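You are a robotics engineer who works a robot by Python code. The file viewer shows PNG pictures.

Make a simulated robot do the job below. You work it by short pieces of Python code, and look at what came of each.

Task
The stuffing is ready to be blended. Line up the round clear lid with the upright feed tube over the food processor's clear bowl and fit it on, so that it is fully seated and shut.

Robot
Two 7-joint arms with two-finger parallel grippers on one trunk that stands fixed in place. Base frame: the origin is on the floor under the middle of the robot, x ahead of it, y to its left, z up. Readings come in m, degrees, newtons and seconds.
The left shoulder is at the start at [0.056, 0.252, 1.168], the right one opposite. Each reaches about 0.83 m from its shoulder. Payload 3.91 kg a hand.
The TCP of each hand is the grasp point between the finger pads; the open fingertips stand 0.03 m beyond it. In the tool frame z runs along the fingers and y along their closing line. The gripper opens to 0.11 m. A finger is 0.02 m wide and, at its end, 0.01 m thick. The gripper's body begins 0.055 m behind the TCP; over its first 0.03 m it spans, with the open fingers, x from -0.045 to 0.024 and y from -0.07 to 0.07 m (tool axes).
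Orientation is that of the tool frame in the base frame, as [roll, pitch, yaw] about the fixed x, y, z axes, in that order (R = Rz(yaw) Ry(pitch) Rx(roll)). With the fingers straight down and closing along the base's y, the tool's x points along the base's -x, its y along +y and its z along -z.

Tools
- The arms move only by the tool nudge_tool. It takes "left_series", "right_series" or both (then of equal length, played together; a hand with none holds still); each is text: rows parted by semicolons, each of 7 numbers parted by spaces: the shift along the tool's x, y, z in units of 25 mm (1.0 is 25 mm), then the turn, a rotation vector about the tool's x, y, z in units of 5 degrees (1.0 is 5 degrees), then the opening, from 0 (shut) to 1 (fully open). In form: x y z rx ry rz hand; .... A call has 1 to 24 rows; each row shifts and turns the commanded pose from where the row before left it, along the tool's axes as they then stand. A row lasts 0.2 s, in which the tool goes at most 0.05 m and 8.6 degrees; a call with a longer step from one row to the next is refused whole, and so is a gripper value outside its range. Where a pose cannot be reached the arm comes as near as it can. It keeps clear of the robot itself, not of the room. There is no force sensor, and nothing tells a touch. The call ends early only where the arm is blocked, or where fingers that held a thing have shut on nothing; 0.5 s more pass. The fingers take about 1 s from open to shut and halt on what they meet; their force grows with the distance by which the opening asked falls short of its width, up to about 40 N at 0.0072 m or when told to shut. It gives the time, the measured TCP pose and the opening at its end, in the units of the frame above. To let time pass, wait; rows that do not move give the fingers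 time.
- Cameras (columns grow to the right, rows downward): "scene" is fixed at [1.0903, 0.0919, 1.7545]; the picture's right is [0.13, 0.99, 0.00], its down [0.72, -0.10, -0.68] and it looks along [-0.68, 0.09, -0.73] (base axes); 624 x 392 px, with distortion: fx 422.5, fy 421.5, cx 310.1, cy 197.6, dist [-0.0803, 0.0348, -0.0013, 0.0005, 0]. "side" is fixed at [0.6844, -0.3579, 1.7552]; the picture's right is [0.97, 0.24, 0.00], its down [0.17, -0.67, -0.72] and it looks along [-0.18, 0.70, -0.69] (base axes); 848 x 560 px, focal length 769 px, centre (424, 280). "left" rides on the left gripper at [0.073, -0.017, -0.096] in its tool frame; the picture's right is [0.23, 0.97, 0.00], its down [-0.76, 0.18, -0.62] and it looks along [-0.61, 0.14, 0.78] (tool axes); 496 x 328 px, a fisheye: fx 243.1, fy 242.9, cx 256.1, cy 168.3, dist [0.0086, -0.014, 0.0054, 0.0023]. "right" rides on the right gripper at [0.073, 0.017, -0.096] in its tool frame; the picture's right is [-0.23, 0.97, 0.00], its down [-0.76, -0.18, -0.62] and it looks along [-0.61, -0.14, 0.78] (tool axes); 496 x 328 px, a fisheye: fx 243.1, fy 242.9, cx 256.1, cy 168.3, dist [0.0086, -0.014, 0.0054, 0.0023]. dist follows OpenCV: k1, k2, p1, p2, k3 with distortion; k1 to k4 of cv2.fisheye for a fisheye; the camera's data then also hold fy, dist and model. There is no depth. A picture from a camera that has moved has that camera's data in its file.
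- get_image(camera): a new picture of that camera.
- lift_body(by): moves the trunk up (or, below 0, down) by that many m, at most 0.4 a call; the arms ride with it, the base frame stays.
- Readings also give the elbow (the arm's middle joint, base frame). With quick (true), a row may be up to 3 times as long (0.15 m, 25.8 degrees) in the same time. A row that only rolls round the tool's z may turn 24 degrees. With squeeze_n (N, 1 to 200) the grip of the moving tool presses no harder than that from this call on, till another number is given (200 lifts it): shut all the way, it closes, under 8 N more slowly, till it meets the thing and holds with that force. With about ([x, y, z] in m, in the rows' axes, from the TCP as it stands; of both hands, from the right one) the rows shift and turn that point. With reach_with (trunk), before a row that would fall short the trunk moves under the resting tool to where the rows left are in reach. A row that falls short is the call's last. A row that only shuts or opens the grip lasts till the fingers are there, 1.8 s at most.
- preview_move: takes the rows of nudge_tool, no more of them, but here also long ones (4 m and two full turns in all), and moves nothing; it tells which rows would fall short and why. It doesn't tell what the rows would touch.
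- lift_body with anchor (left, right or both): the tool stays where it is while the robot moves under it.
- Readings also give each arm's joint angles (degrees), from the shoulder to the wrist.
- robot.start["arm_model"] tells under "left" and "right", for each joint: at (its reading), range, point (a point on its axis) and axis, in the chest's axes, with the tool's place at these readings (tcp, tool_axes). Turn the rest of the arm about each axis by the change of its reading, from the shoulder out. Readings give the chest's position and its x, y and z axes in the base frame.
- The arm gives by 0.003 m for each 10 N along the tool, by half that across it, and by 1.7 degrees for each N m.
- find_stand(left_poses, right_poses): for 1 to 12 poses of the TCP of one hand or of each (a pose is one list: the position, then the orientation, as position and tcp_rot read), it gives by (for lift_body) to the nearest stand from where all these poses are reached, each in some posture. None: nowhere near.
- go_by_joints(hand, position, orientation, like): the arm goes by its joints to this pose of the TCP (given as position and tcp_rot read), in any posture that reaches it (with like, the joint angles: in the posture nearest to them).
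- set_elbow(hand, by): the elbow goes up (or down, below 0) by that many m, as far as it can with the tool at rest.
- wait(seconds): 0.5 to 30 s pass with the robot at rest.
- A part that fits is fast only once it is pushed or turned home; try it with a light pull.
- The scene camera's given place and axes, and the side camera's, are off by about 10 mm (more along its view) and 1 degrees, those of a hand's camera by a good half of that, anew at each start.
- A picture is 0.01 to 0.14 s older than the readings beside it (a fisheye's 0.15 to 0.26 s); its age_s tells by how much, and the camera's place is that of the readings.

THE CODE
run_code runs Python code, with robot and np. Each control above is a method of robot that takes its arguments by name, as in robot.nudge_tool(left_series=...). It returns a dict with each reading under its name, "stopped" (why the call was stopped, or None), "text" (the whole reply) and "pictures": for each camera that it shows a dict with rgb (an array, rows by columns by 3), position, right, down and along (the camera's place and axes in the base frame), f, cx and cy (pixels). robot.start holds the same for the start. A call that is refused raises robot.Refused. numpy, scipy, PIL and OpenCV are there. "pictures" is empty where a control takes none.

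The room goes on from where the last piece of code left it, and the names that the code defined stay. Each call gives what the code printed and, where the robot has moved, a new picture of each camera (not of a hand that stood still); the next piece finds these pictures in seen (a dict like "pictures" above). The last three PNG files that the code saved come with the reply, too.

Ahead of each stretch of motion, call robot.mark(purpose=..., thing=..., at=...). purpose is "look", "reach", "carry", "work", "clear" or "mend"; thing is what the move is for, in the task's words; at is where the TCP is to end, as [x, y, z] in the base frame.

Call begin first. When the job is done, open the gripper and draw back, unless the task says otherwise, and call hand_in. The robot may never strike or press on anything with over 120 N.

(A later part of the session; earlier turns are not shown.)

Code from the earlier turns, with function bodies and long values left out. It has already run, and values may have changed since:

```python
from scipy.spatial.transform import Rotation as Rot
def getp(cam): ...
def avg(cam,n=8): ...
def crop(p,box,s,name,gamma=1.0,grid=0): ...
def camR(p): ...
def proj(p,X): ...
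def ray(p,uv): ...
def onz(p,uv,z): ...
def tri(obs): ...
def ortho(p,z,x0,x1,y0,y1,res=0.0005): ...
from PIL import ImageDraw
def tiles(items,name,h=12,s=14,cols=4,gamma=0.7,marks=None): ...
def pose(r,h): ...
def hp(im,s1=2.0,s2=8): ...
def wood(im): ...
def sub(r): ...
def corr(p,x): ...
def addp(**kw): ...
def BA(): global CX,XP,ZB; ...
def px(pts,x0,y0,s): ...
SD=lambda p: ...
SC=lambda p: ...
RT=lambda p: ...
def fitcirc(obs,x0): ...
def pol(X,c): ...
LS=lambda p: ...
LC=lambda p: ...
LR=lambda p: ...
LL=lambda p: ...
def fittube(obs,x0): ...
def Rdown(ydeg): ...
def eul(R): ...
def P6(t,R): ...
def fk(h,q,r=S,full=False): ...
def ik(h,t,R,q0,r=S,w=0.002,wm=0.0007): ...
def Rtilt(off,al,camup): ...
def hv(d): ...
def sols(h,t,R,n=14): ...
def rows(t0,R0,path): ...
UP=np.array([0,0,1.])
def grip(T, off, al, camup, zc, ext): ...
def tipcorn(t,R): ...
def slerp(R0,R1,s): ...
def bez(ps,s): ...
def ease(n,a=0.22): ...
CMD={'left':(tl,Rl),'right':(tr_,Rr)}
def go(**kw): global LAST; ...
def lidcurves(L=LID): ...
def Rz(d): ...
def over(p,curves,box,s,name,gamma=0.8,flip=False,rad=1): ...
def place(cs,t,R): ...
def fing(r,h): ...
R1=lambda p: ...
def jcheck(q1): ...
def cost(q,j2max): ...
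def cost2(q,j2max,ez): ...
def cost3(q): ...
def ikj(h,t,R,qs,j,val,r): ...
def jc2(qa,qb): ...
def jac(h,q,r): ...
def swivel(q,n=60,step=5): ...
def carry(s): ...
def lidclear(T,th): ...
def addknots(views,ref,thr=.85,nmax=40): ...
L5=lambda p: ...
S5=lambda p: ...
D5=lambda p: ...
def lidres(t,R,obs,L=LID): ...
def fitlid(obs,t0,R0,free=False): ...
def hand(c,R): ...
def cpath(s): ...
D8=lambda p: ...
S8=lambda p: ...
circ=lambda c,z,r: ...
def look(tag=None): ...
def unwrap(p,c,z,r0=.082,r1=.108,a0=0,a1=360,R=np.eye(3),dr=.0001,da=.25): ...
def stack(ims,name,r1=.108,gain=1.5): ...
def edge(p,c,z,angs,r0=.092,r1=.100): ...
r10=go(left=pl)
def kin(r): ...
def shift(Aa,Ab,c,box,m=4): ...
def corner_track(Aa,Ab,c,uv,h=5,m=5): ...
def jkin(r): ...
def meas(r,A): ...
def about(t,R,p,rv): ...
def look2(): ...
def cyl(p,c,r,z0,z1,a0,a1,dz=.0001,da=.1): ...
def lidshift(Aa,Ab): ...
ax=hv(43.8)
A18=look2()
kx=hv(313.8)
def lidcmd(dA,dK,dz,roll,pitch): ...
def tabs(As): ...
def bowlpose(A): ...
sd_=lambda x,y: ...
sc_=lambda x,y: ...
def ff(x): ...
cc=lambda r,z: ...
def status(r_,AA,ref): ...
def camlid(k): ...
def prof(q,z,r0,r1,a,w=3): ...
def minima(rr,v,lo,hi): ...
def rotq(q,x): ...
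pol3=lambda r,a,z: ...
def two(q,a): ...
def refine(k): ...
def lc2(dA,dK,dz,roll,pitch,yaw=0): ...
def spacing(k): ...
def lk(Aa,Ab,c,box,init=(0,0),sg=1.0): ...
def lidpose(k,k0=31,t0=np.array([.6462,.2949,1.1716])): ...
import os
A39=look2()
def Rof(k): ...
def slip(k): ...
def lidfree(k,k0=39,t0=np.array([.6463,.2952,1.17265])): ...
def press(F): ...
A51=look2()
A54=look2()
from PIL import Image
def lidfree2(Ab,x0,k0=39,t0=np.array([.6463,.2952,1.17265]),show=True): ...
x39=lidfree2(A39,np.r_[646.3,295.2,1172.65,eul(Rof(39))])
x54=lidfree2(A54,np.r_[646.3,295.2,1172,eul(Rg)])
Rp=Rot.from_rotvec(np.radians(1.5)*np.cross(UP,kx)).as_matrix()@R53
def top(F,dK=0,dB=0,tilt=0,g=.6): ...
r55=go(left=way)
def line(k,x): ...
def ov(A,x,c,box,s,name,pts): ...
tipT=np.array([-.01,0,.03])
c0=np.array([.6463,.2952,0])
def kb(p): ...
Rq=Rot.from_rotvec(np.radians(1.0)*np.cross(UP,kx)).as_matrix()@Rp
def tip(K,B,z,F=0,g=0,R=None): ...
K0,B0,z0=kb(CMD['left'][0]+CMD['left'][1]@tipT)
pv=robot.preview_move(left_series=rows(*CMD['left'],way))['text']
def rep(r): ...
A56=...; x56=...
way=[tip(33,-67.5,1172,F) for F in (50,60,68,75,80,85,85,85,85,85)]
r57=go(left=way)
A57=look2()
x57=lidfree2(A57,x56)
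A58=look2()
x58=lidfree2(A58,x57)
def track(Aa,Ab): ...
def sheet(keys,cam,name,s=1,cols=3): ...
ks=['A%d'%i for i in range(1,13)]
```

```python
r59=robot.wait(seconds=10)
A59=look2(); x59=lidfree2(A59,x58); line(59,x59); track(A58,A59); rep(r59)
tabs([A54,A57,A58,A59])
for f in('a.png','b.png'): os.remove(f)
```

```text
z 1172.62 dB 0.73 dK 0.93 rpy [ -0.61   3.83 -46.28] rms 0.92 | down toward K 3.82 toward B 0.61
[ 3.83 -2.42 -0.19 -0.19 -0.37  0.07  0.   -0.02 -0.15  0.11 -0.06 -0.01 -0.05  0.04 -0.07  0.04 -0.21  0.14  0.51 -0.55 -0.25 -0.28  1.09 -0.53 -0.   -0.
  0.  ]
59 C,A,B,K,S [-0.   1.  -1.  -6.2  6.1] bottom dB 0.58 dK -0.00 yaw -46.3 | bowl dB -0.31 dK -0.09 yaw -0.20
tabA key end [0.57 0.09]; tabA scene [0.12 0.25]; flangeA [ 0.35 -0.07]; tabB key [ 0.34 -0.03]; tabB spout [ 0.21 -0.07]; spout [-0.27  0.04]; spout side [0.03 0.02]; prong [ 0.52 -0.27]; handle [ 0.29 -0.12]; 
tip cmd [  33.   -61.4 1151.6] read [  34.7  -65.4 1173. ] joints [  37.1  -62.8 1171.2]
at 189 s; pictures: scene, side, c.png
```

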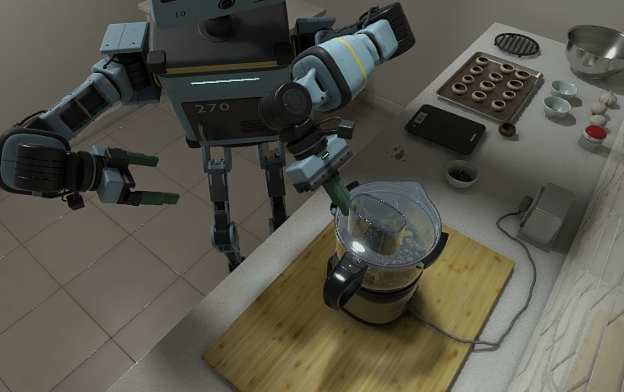

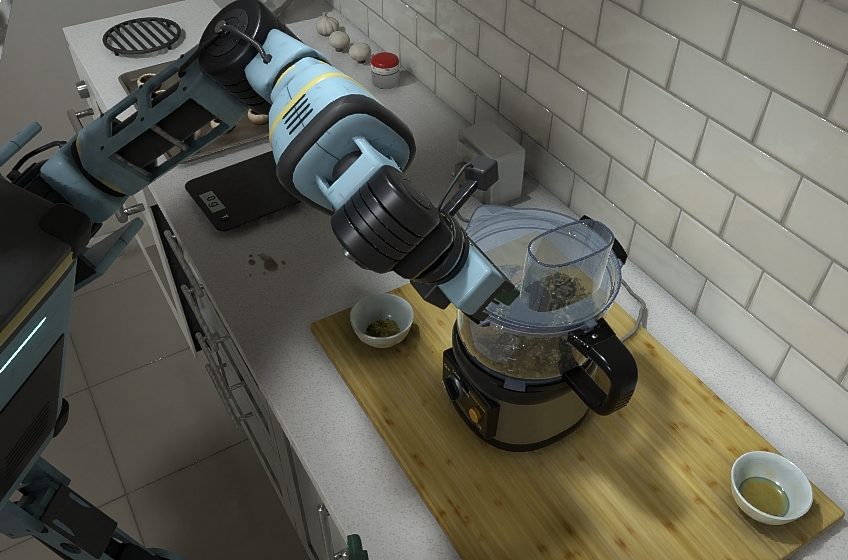

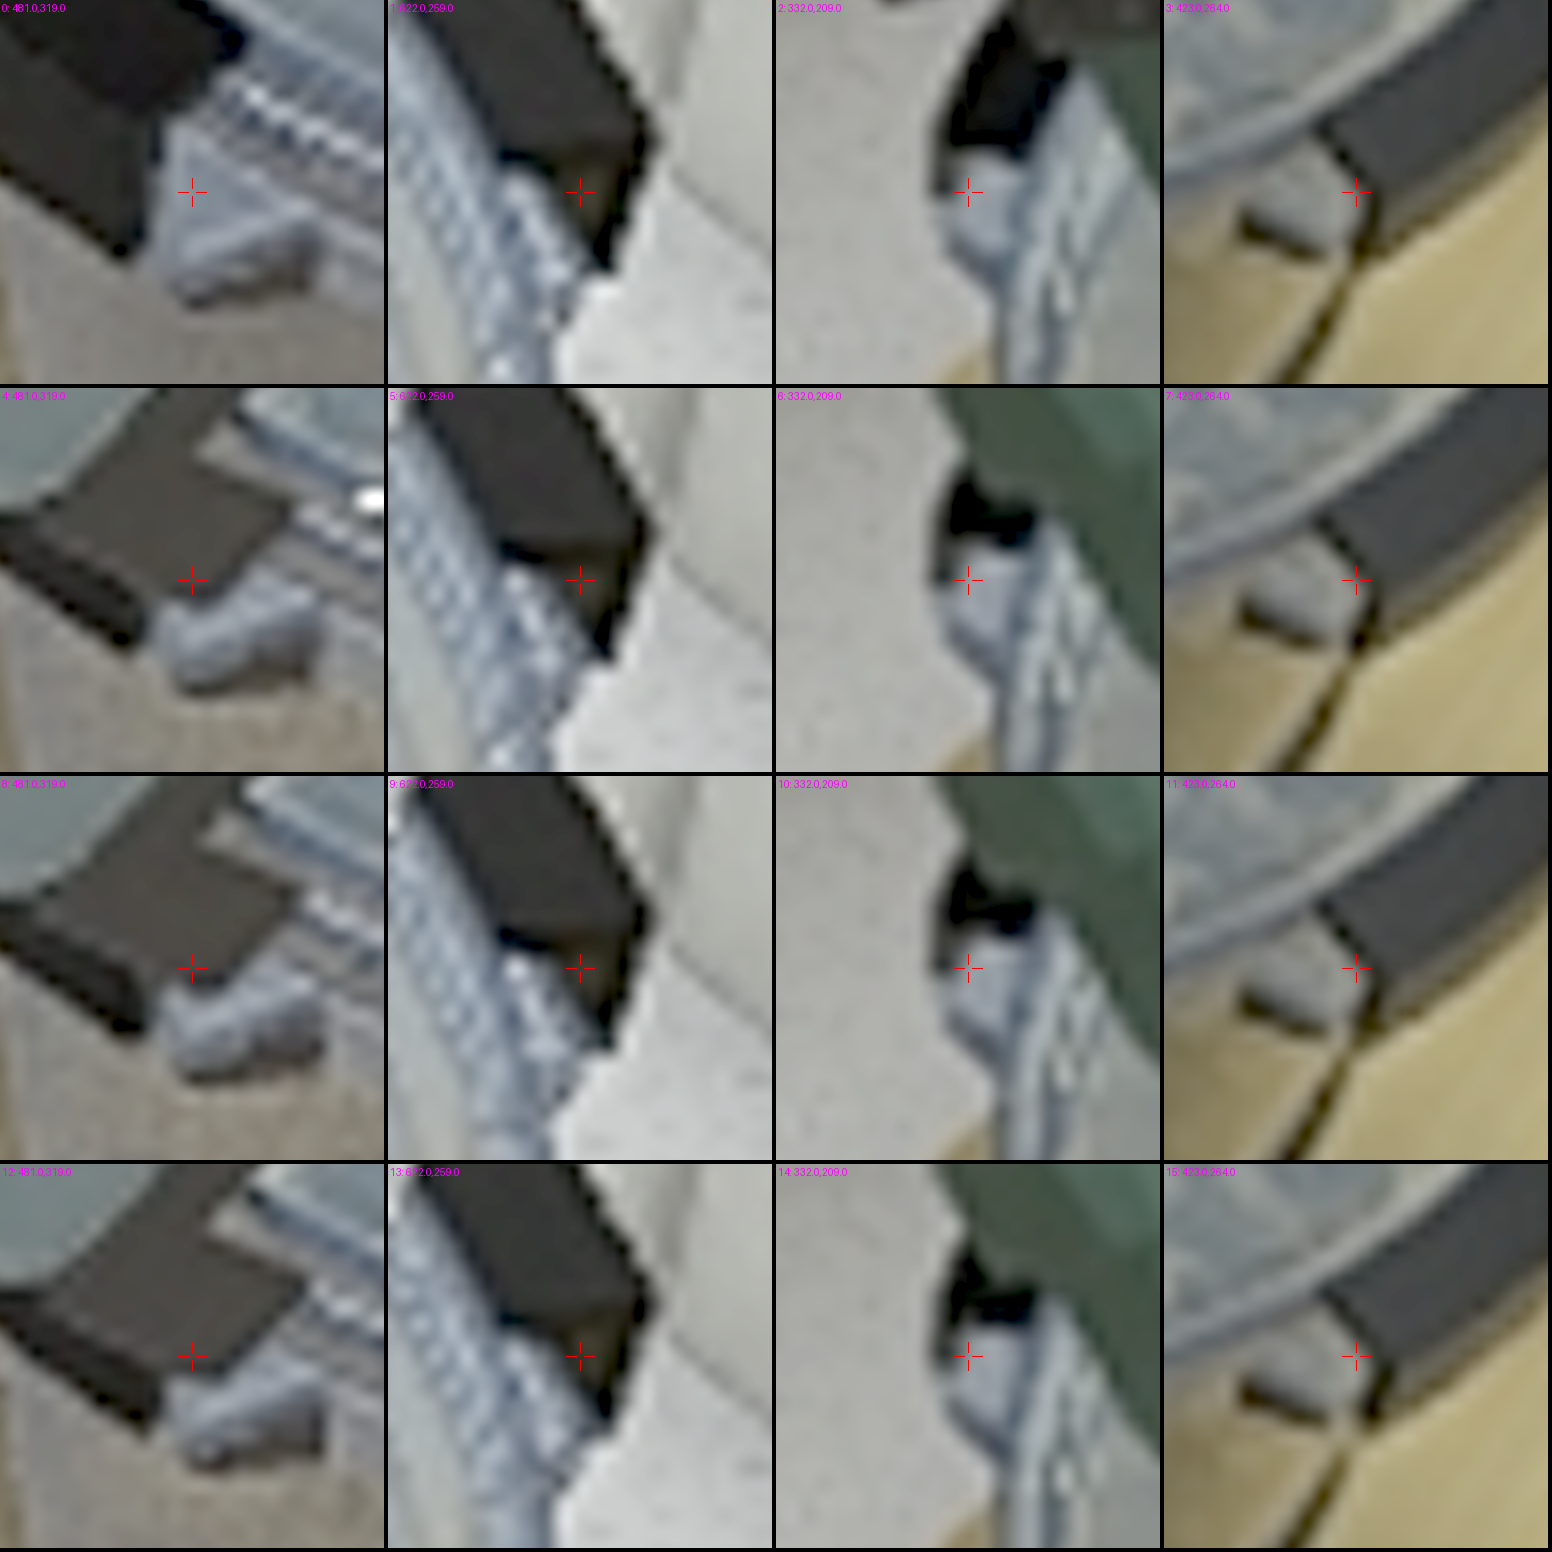

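```python
def tp2(K,B,z,F=0,FB=0,FK=0,g=0,R=None):
    R=Rq if R is None else R
    return (c0+(kx*(K+.18*FK)+ax*(B+.064*F+.237*FB)+UP*(z-.24*F-.064*FB))/1000-R@tipT,R,g)
Rl=Rot.from_rotvec(np.radians(-1.8)*np.cross(UP,kx)).as_matrix()@Rq; print(Rl[:,1])
way=[tip(33,-67.5,1172,F) for F in (65,40,15)]+[tp2(33,-67.5,1175),tp2(26,-68,1179,R=slerp(Rq,Rl,.3)),tp2(8,-70,1180,R=slerp(Rq,Rl,.7)),tp2(-2,-72,1178,R=Rl),tp2(-3,-72,1175,R=Rl),tp2(-3,-72,1173,R=Rl),tp2(-3,-72,1172.3,4,R=Rl),tp2(-3,-72,1172.3,8,R=Rl)]
pv=robot.preview_move(left_series=rows(*CMD['left'],way))['text']; print(pv)
if 'every row' in pv:
    robot.mark(purpose='work',thing='round clear lid with the upright feed tube',at=[float(v) for v in way[-1][0]])
    r60=go(left=way); rep(r60)
    A60=look2(); x60=lidfree2(A60,x39); line(60,x60)
    tabs([A39,A51,A59,A60])
```

```text
[ 0.698  -0.7161  0.    ]
every row is in reach
time: 191.6
left_position: [0.5841, 0.2392, 1.2023]
left_tcp_rot: [179.6, -40.3, 44.5]
left_gripper_width: 0.0003
left_joint angles: [152.8, 29.2, -114.6, 92.5, -96.2, 92.7, 99.5]
left_elbow: [0.2998, 0.39, 1.3523]
right_position: [0.5138, -0.1298, 1.1928]
right_tcp_rot: [179.8, 55.2, -64.8]
right_gripper_width: 0.1084
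right_joint angles: [109.6, 34.0, -58.4, 75.8, 132.2, -95.9, -60.3]
right_elbow: [0.3449, -0.4197, 1.1608]
left joints allow a turn about the tool's z of: [270.0, -70.0]
trunk travel left (down, up): [-0.429, 0.086]
chest position: [0.0364, -0.0001, 1.1765]
chest axes: [[0.917, 0.0001, -0.3989], [0.0, 1.0, 0.0002], [0.3989, -0.0002, 0.917]]
left err mm [-0.2738 -0.6414  2.4719] deg [ 0.1258 -0.566  -0.0243]
right err mm [-0.3588  0.6214  0.8521] deg [0.1326 0.1885 0.364 ]
tip cmd [  -3.   -71.5 1170.4] read [  -2.6  -71.9 1173. ] joints [  -0.6  -71.3 1171.5]
z 1170.54 dB 0.9 dK -0.03 rpy [ -1.21   0.62 -46.38] rms 2.16 | down toward K 0.62 toward B 1.21
[ 8.66  4.79  0.03  0.09 -0.26  0.    0.02  0.01 -0.02  0.03  0.04 -0.04 -0.02 -0.08 -0.14 -0.22 -0.15 -0.14  3.24 -4.66  0.01 -0.07 -0.01  0.01 -0.01  0.01
 -0.  ]
60 C,A,B,K,S [-2.1 -0.1 -4.1 -3.1 -1.1] bottom dB 0.60 dK -0.19 yaw -46.4 | bowl dB -0.31 dK -0.18 yaw -0.18
at 192 s; pictures: scene, left, side, a.png, b.png, c.png
```

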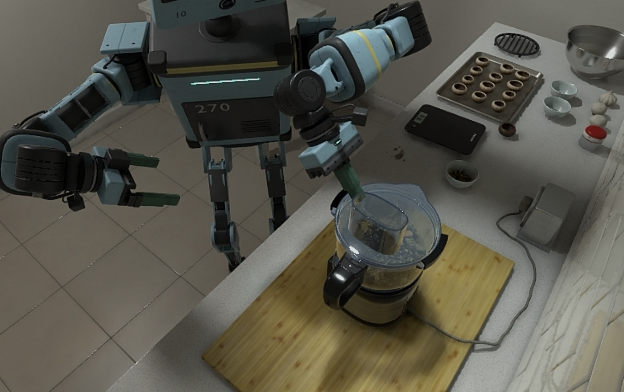

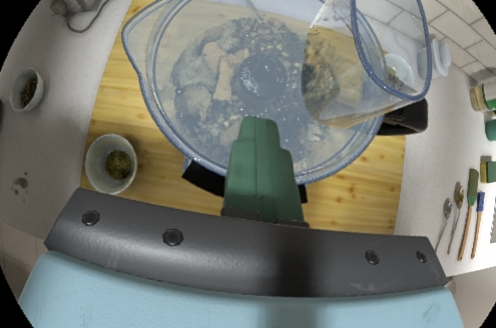

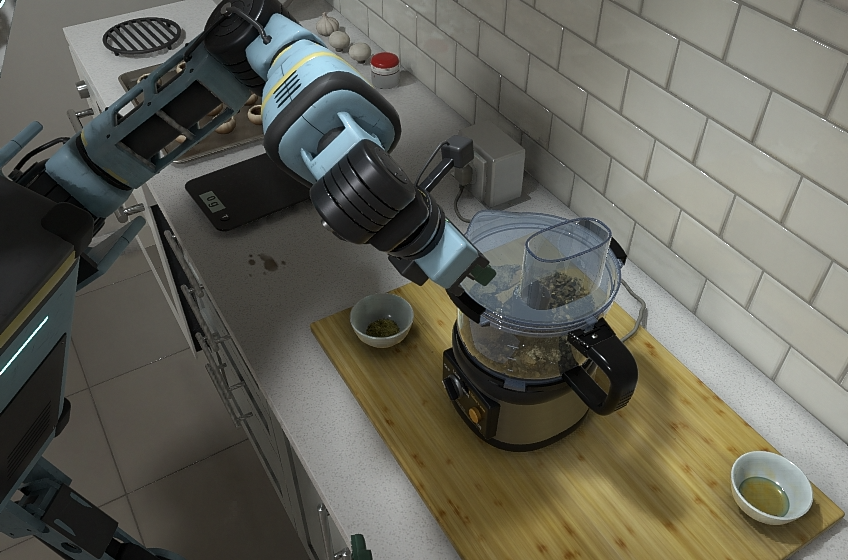

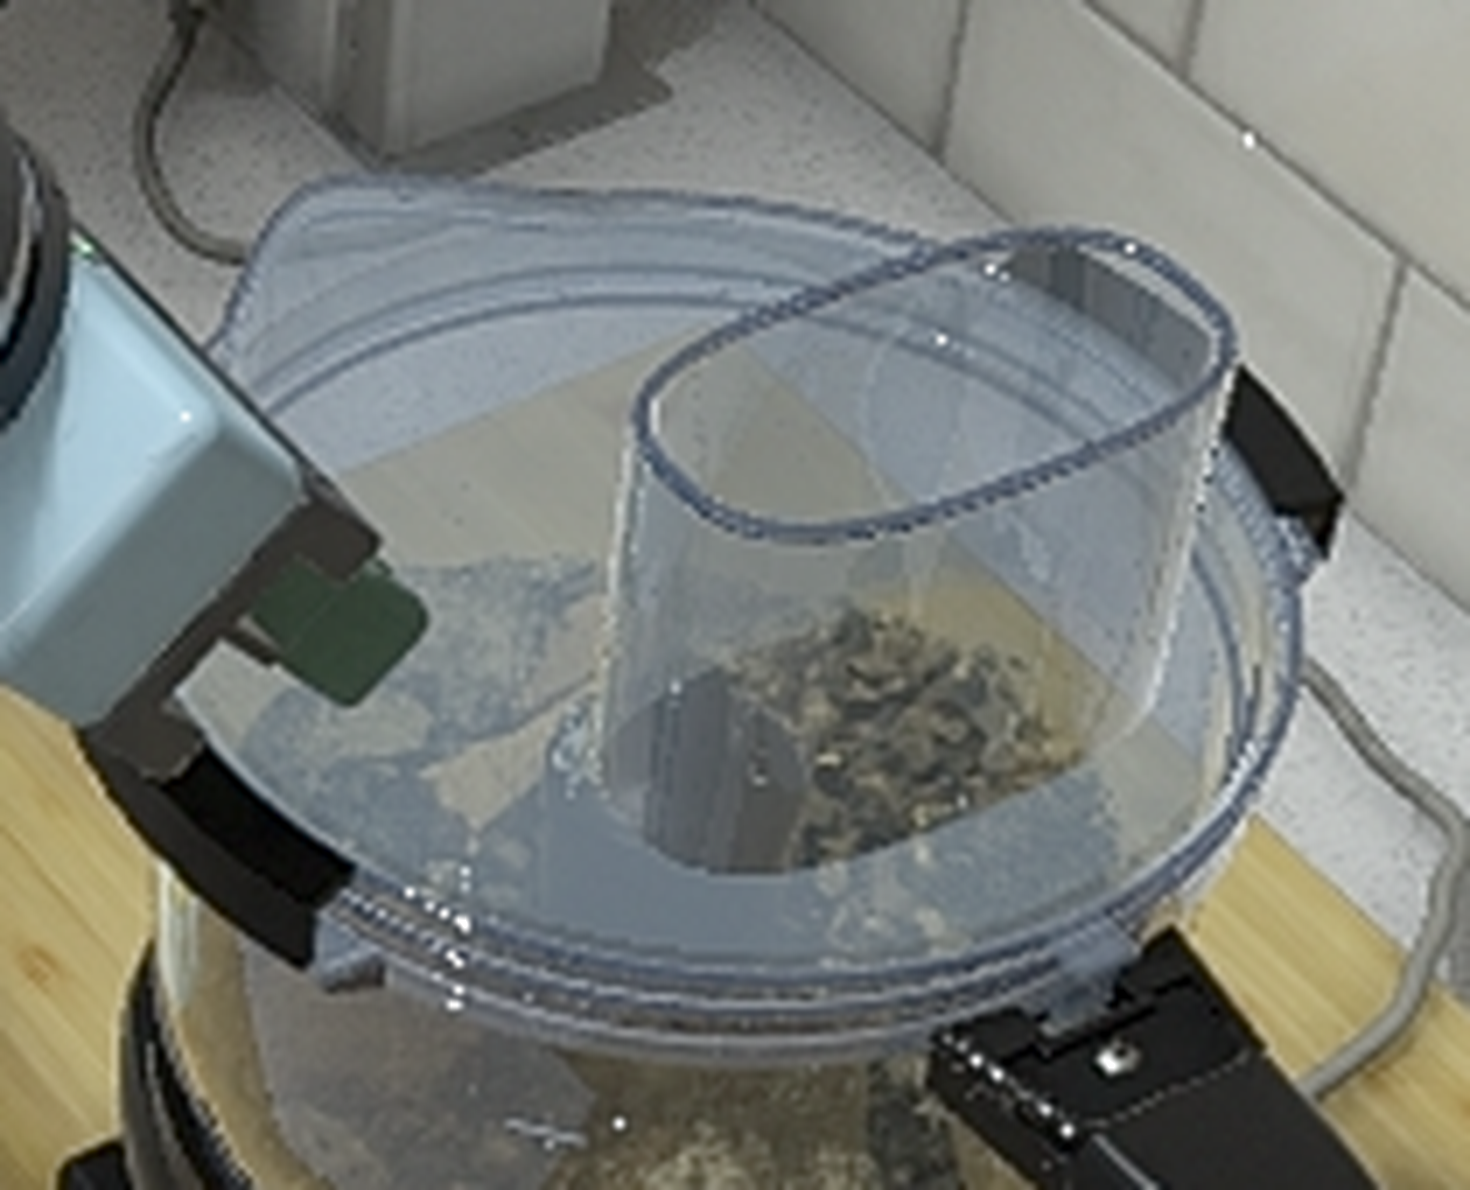

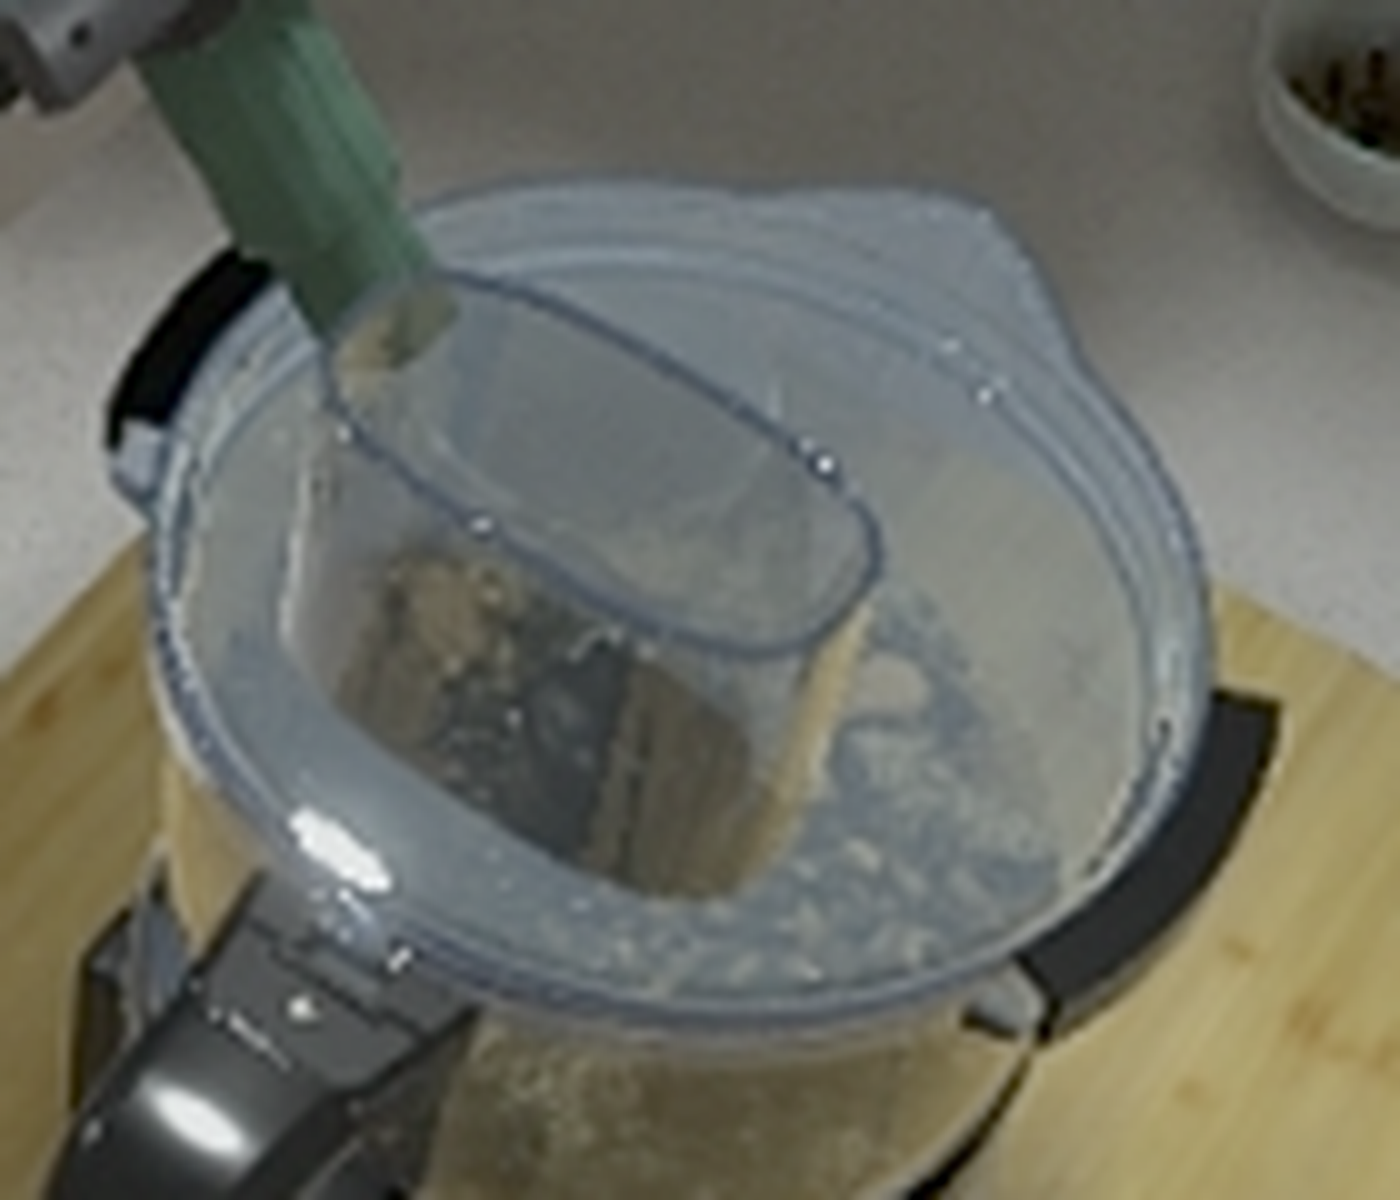

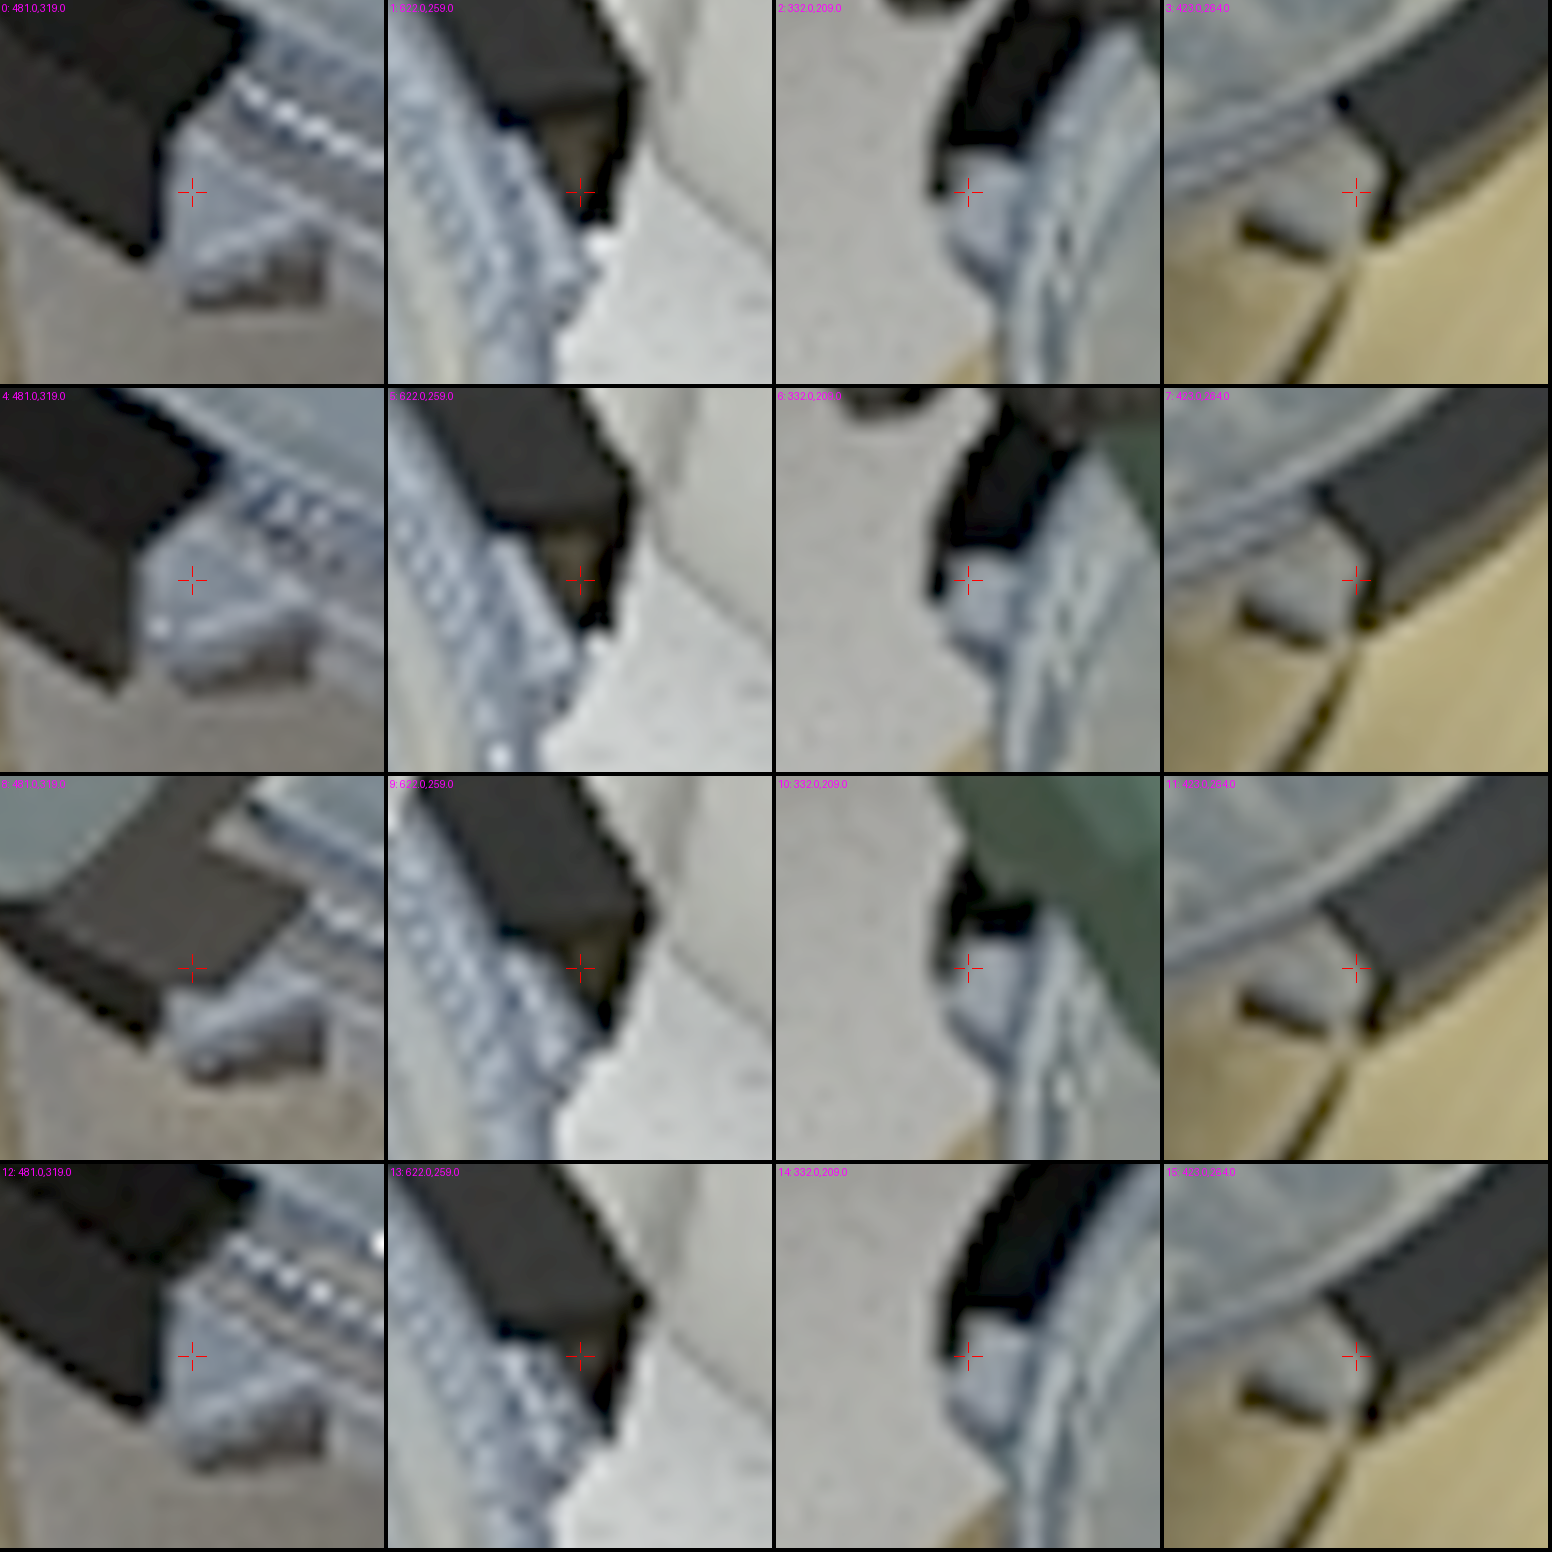

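```python
def tf(K,B,z,R,F=0,FB=0,FK=0,g=0):
    f=-UP*F+ax*FB+kx*FK; r_=R@tipT
    d=R@np.diag([.15,.15,.3])@R.T@f/1000+np.cross(.0297*np.cross(r_,f),r_)
    return (c0+(kx*K+ax*B+UP*z)/1000+d-r_,R,g)
def box(x0,x1,y0,y1,z0,z1,n=9): return np.array(np.meshgrid(np.linspace(x0,x1,n),np.linspace(y0,y1,2*n),np.linspace(z0,z1,n))).reshape(3,-1).T/1000
BODY=np.r_[box(-45,24,-70,70,-85,-55),box(-48,48,-60,60,-200,-85),box(50,95,-40,5,-118,-75),box(-12,12,-14,14,-55,15),box(-10,10,-10,10,15,30)]
def clear(t,R):
    p=(t+BODY@R.T-c0)*1000; K,B,z=p@kx,p@ax,p[:,2]
    dx=np.maximum(abs(K-46)-12,0); dy=np.maximum(abs(B-1)-34,0); dh=np.hypot(dx,dy)-15; dz=z-1243
    return round(float(np.where((dh<0)&(dz<0),np.maximum(dh,dz),np.hypot(np.maximum(dh,0),np.maximum(dz,0))).min()),1)
RB=Rz(-54)@Rl
way=[tf(-3,-72,1175,Rl),tf(-7,-70,1181,Rl)]
n=11
for i in range(1,n+1):
    s=i/n; s=.6*s+.4*(3*s*s-2*s**3)
    P_=np.array([[-7,-70,1181],[-50,-50,1200],[-50,62,1200],[-3,72,1176]]); p=(1-s)**3*P_[0]+3*s*(1-s)**2*P_[1]+3*s*s*(1-s)*P_[2]+s**3*P_[3]
    way.append(tf(*p,Rz(-54*min(1,s*1.15))@Rl))
way+=[tf(-2,72,1171.5,RB),tf(-2,72,1169,RB),tf(-2,72,1168,RB,8),tf(-2,72,1167.5,RB,18),tf(-2,72,1167.5,RB,25)]
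print([clear(*w[:2]) for w in way], clear(*top(8)[:2]))
pv=robot.preview_move(left_series=rows(*CMD['left'],way))['text']; print(pv)
```

```text
[20.9, 22.9, 26.6, 30.7, 34.3, 39.1, 41.6, 40.3, 36.3, 33.2, 29.9, 25.3, 16.5, 12.5, 10.6, 8.4, 6.8, 5.6] -15.0
every row is in reach
at 192 s; pictures: scene, side
```

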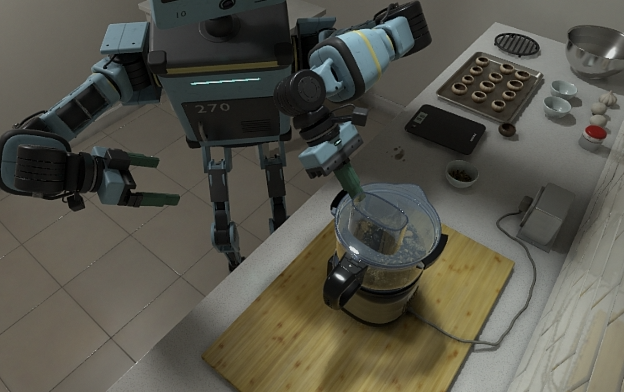

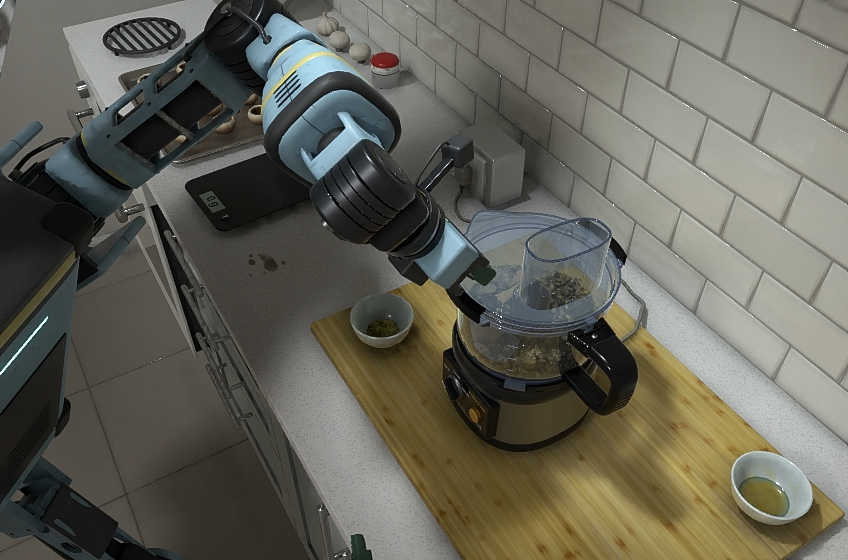

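```python
YB=-60; RB=Rz(YB)@Rl
way=[tf(-3,-72,1175,Rl),tf(-7,-70,1181,Rl)]
for i in range(1,n+1):
    s=i/n; s=.6*s+.4*(3*s*s-2*s**3)
    P_=np.array([[-7,-70,1181],[-30,-45,1195],[-30,55,1195],[-3,72,1176]]); p=(1-s)**3*P_[0]+3*s*(1-s)**2*P_[1]+3*s*s*(1-s)*P_[2]+s**3*P_[3]
    way.append(tf(*p,Rz(YB*min(1,s*1.08))@Rl))
way+=[tf(-2,72,1171.5,RB),tf(-2,72,1169,RB),tf(-2,72,1168.5,RB,8),tf(-2,72,1168,RB,18),tf(-2,72,1168,RB,25)]
cl=[clear(*w[:2]) for w in way]; print(cl)
pv=robot.preview_move(left_series=rows(*CMD['left'],way))['text']; print(pv)
if 'every row' in pv and min(cl)>5:
    robot.mark(purpose='work',thing='round clear lid with the upright feed tube',at=[float(v) for v in way[-1][0]])
    r61=go(left=way); rep(r61)
    A61=look2(); x61=lidfree2(A61,x60); line(61,x61); track(A60,A61)
    tabs([A39,A18,A60,A61])
```

```text
[20.9, 22.9, 23.0, 23.2, 23.4, 25.6, 26.6, 25.3, 22.6, 22.0, 22.4, 22.5, 22.1, 18.4, 16.4, 14.2, 11.8, 10.4]
every row is in reach
time: 195.4
left_position: [0.6864, 0.3501, 1.1981]
left_tcp_rot: [-179.9, -40.5, -15.7]
left_gripper_width: 0.0003
left_joint angles: [140.3, 46.7, -104.0, 70.8, -80.6, 61.2, 8.7]
left_elbow: [0.2811, 0.4724, 1.2732]
right_position: [0.5124, -0.1288, 1.1923]
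right_tcp_rot: [179.9, 55.2, -64.9]
right_gripper_width: 0.1084
right_joint angles: [109.7, 34.0, -58.3, 75.8, 132.2, -95.9, -60.3]
right_elbow: [0.3449, -0.4197, 1.1608]
left joints allow a turn about the tool's z of: [180.0, -160.0]
trunk travel left (down, up): [-0.429, 0.086]
chest position: [0.0364, -0.0005, 1.1768]
chest axes: [[0.9166, 0.0001, -0.3998], [0.0, 1.0, 0.0003], [0.3998, -0.0003, 0.9166]]
left err mm [-0.9226  0.9289  6.7135] deg [-0.1138 -0.6874  0.0976]
right err mm [-1.7588  1.6214  0.3521] deg [0.157  0.1365 0.182 ]
tip cmd [  -0.6   72.8 1161.9] read [  -1.7   73.  1168.8] joints [   1.    72.8 1167.8]
z 1169.52 dB 1.03 dK -0.18 rpy [ -1.68   0.32 -46.3 ] rms 0.47 | down toward K 0.32 toward B 1.67
[-0.07  0.05 -0.03  0.01 -0.26 -0.07  0.11  0.18 -0.06 -0.13  0.07  0.04  0.24 -0.01 -0.1  -0.06 -2.07 -0.23 -0.06  1.11 -0.02 -0.04 -0.06  0.31 -0.   -0.
  0.  ]
61 C,A,B,K,S [-3.1 -0.4 -5.9 -3.6 -2.6] bottom dB 0.62 dK -0.26 yaw -46.3 | bowl dB -0.43 dK -0.22 yaw -0.13
tabA key end [0.09 0.  ]; tabA scene [0.08 0.18]; flangeA [ 0.05 -0.38]; tabB key [0.02 0.58]; tabB spout [-0.09  0.56]; spout [-2.58  0.5 ]; spout side [0.36 0.38]; prong [-0.07  0.7 ]; handle [ 0.28 -0.22];
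at 195 s; pictures: scene, left, side, a.png, b.png, c.png
```

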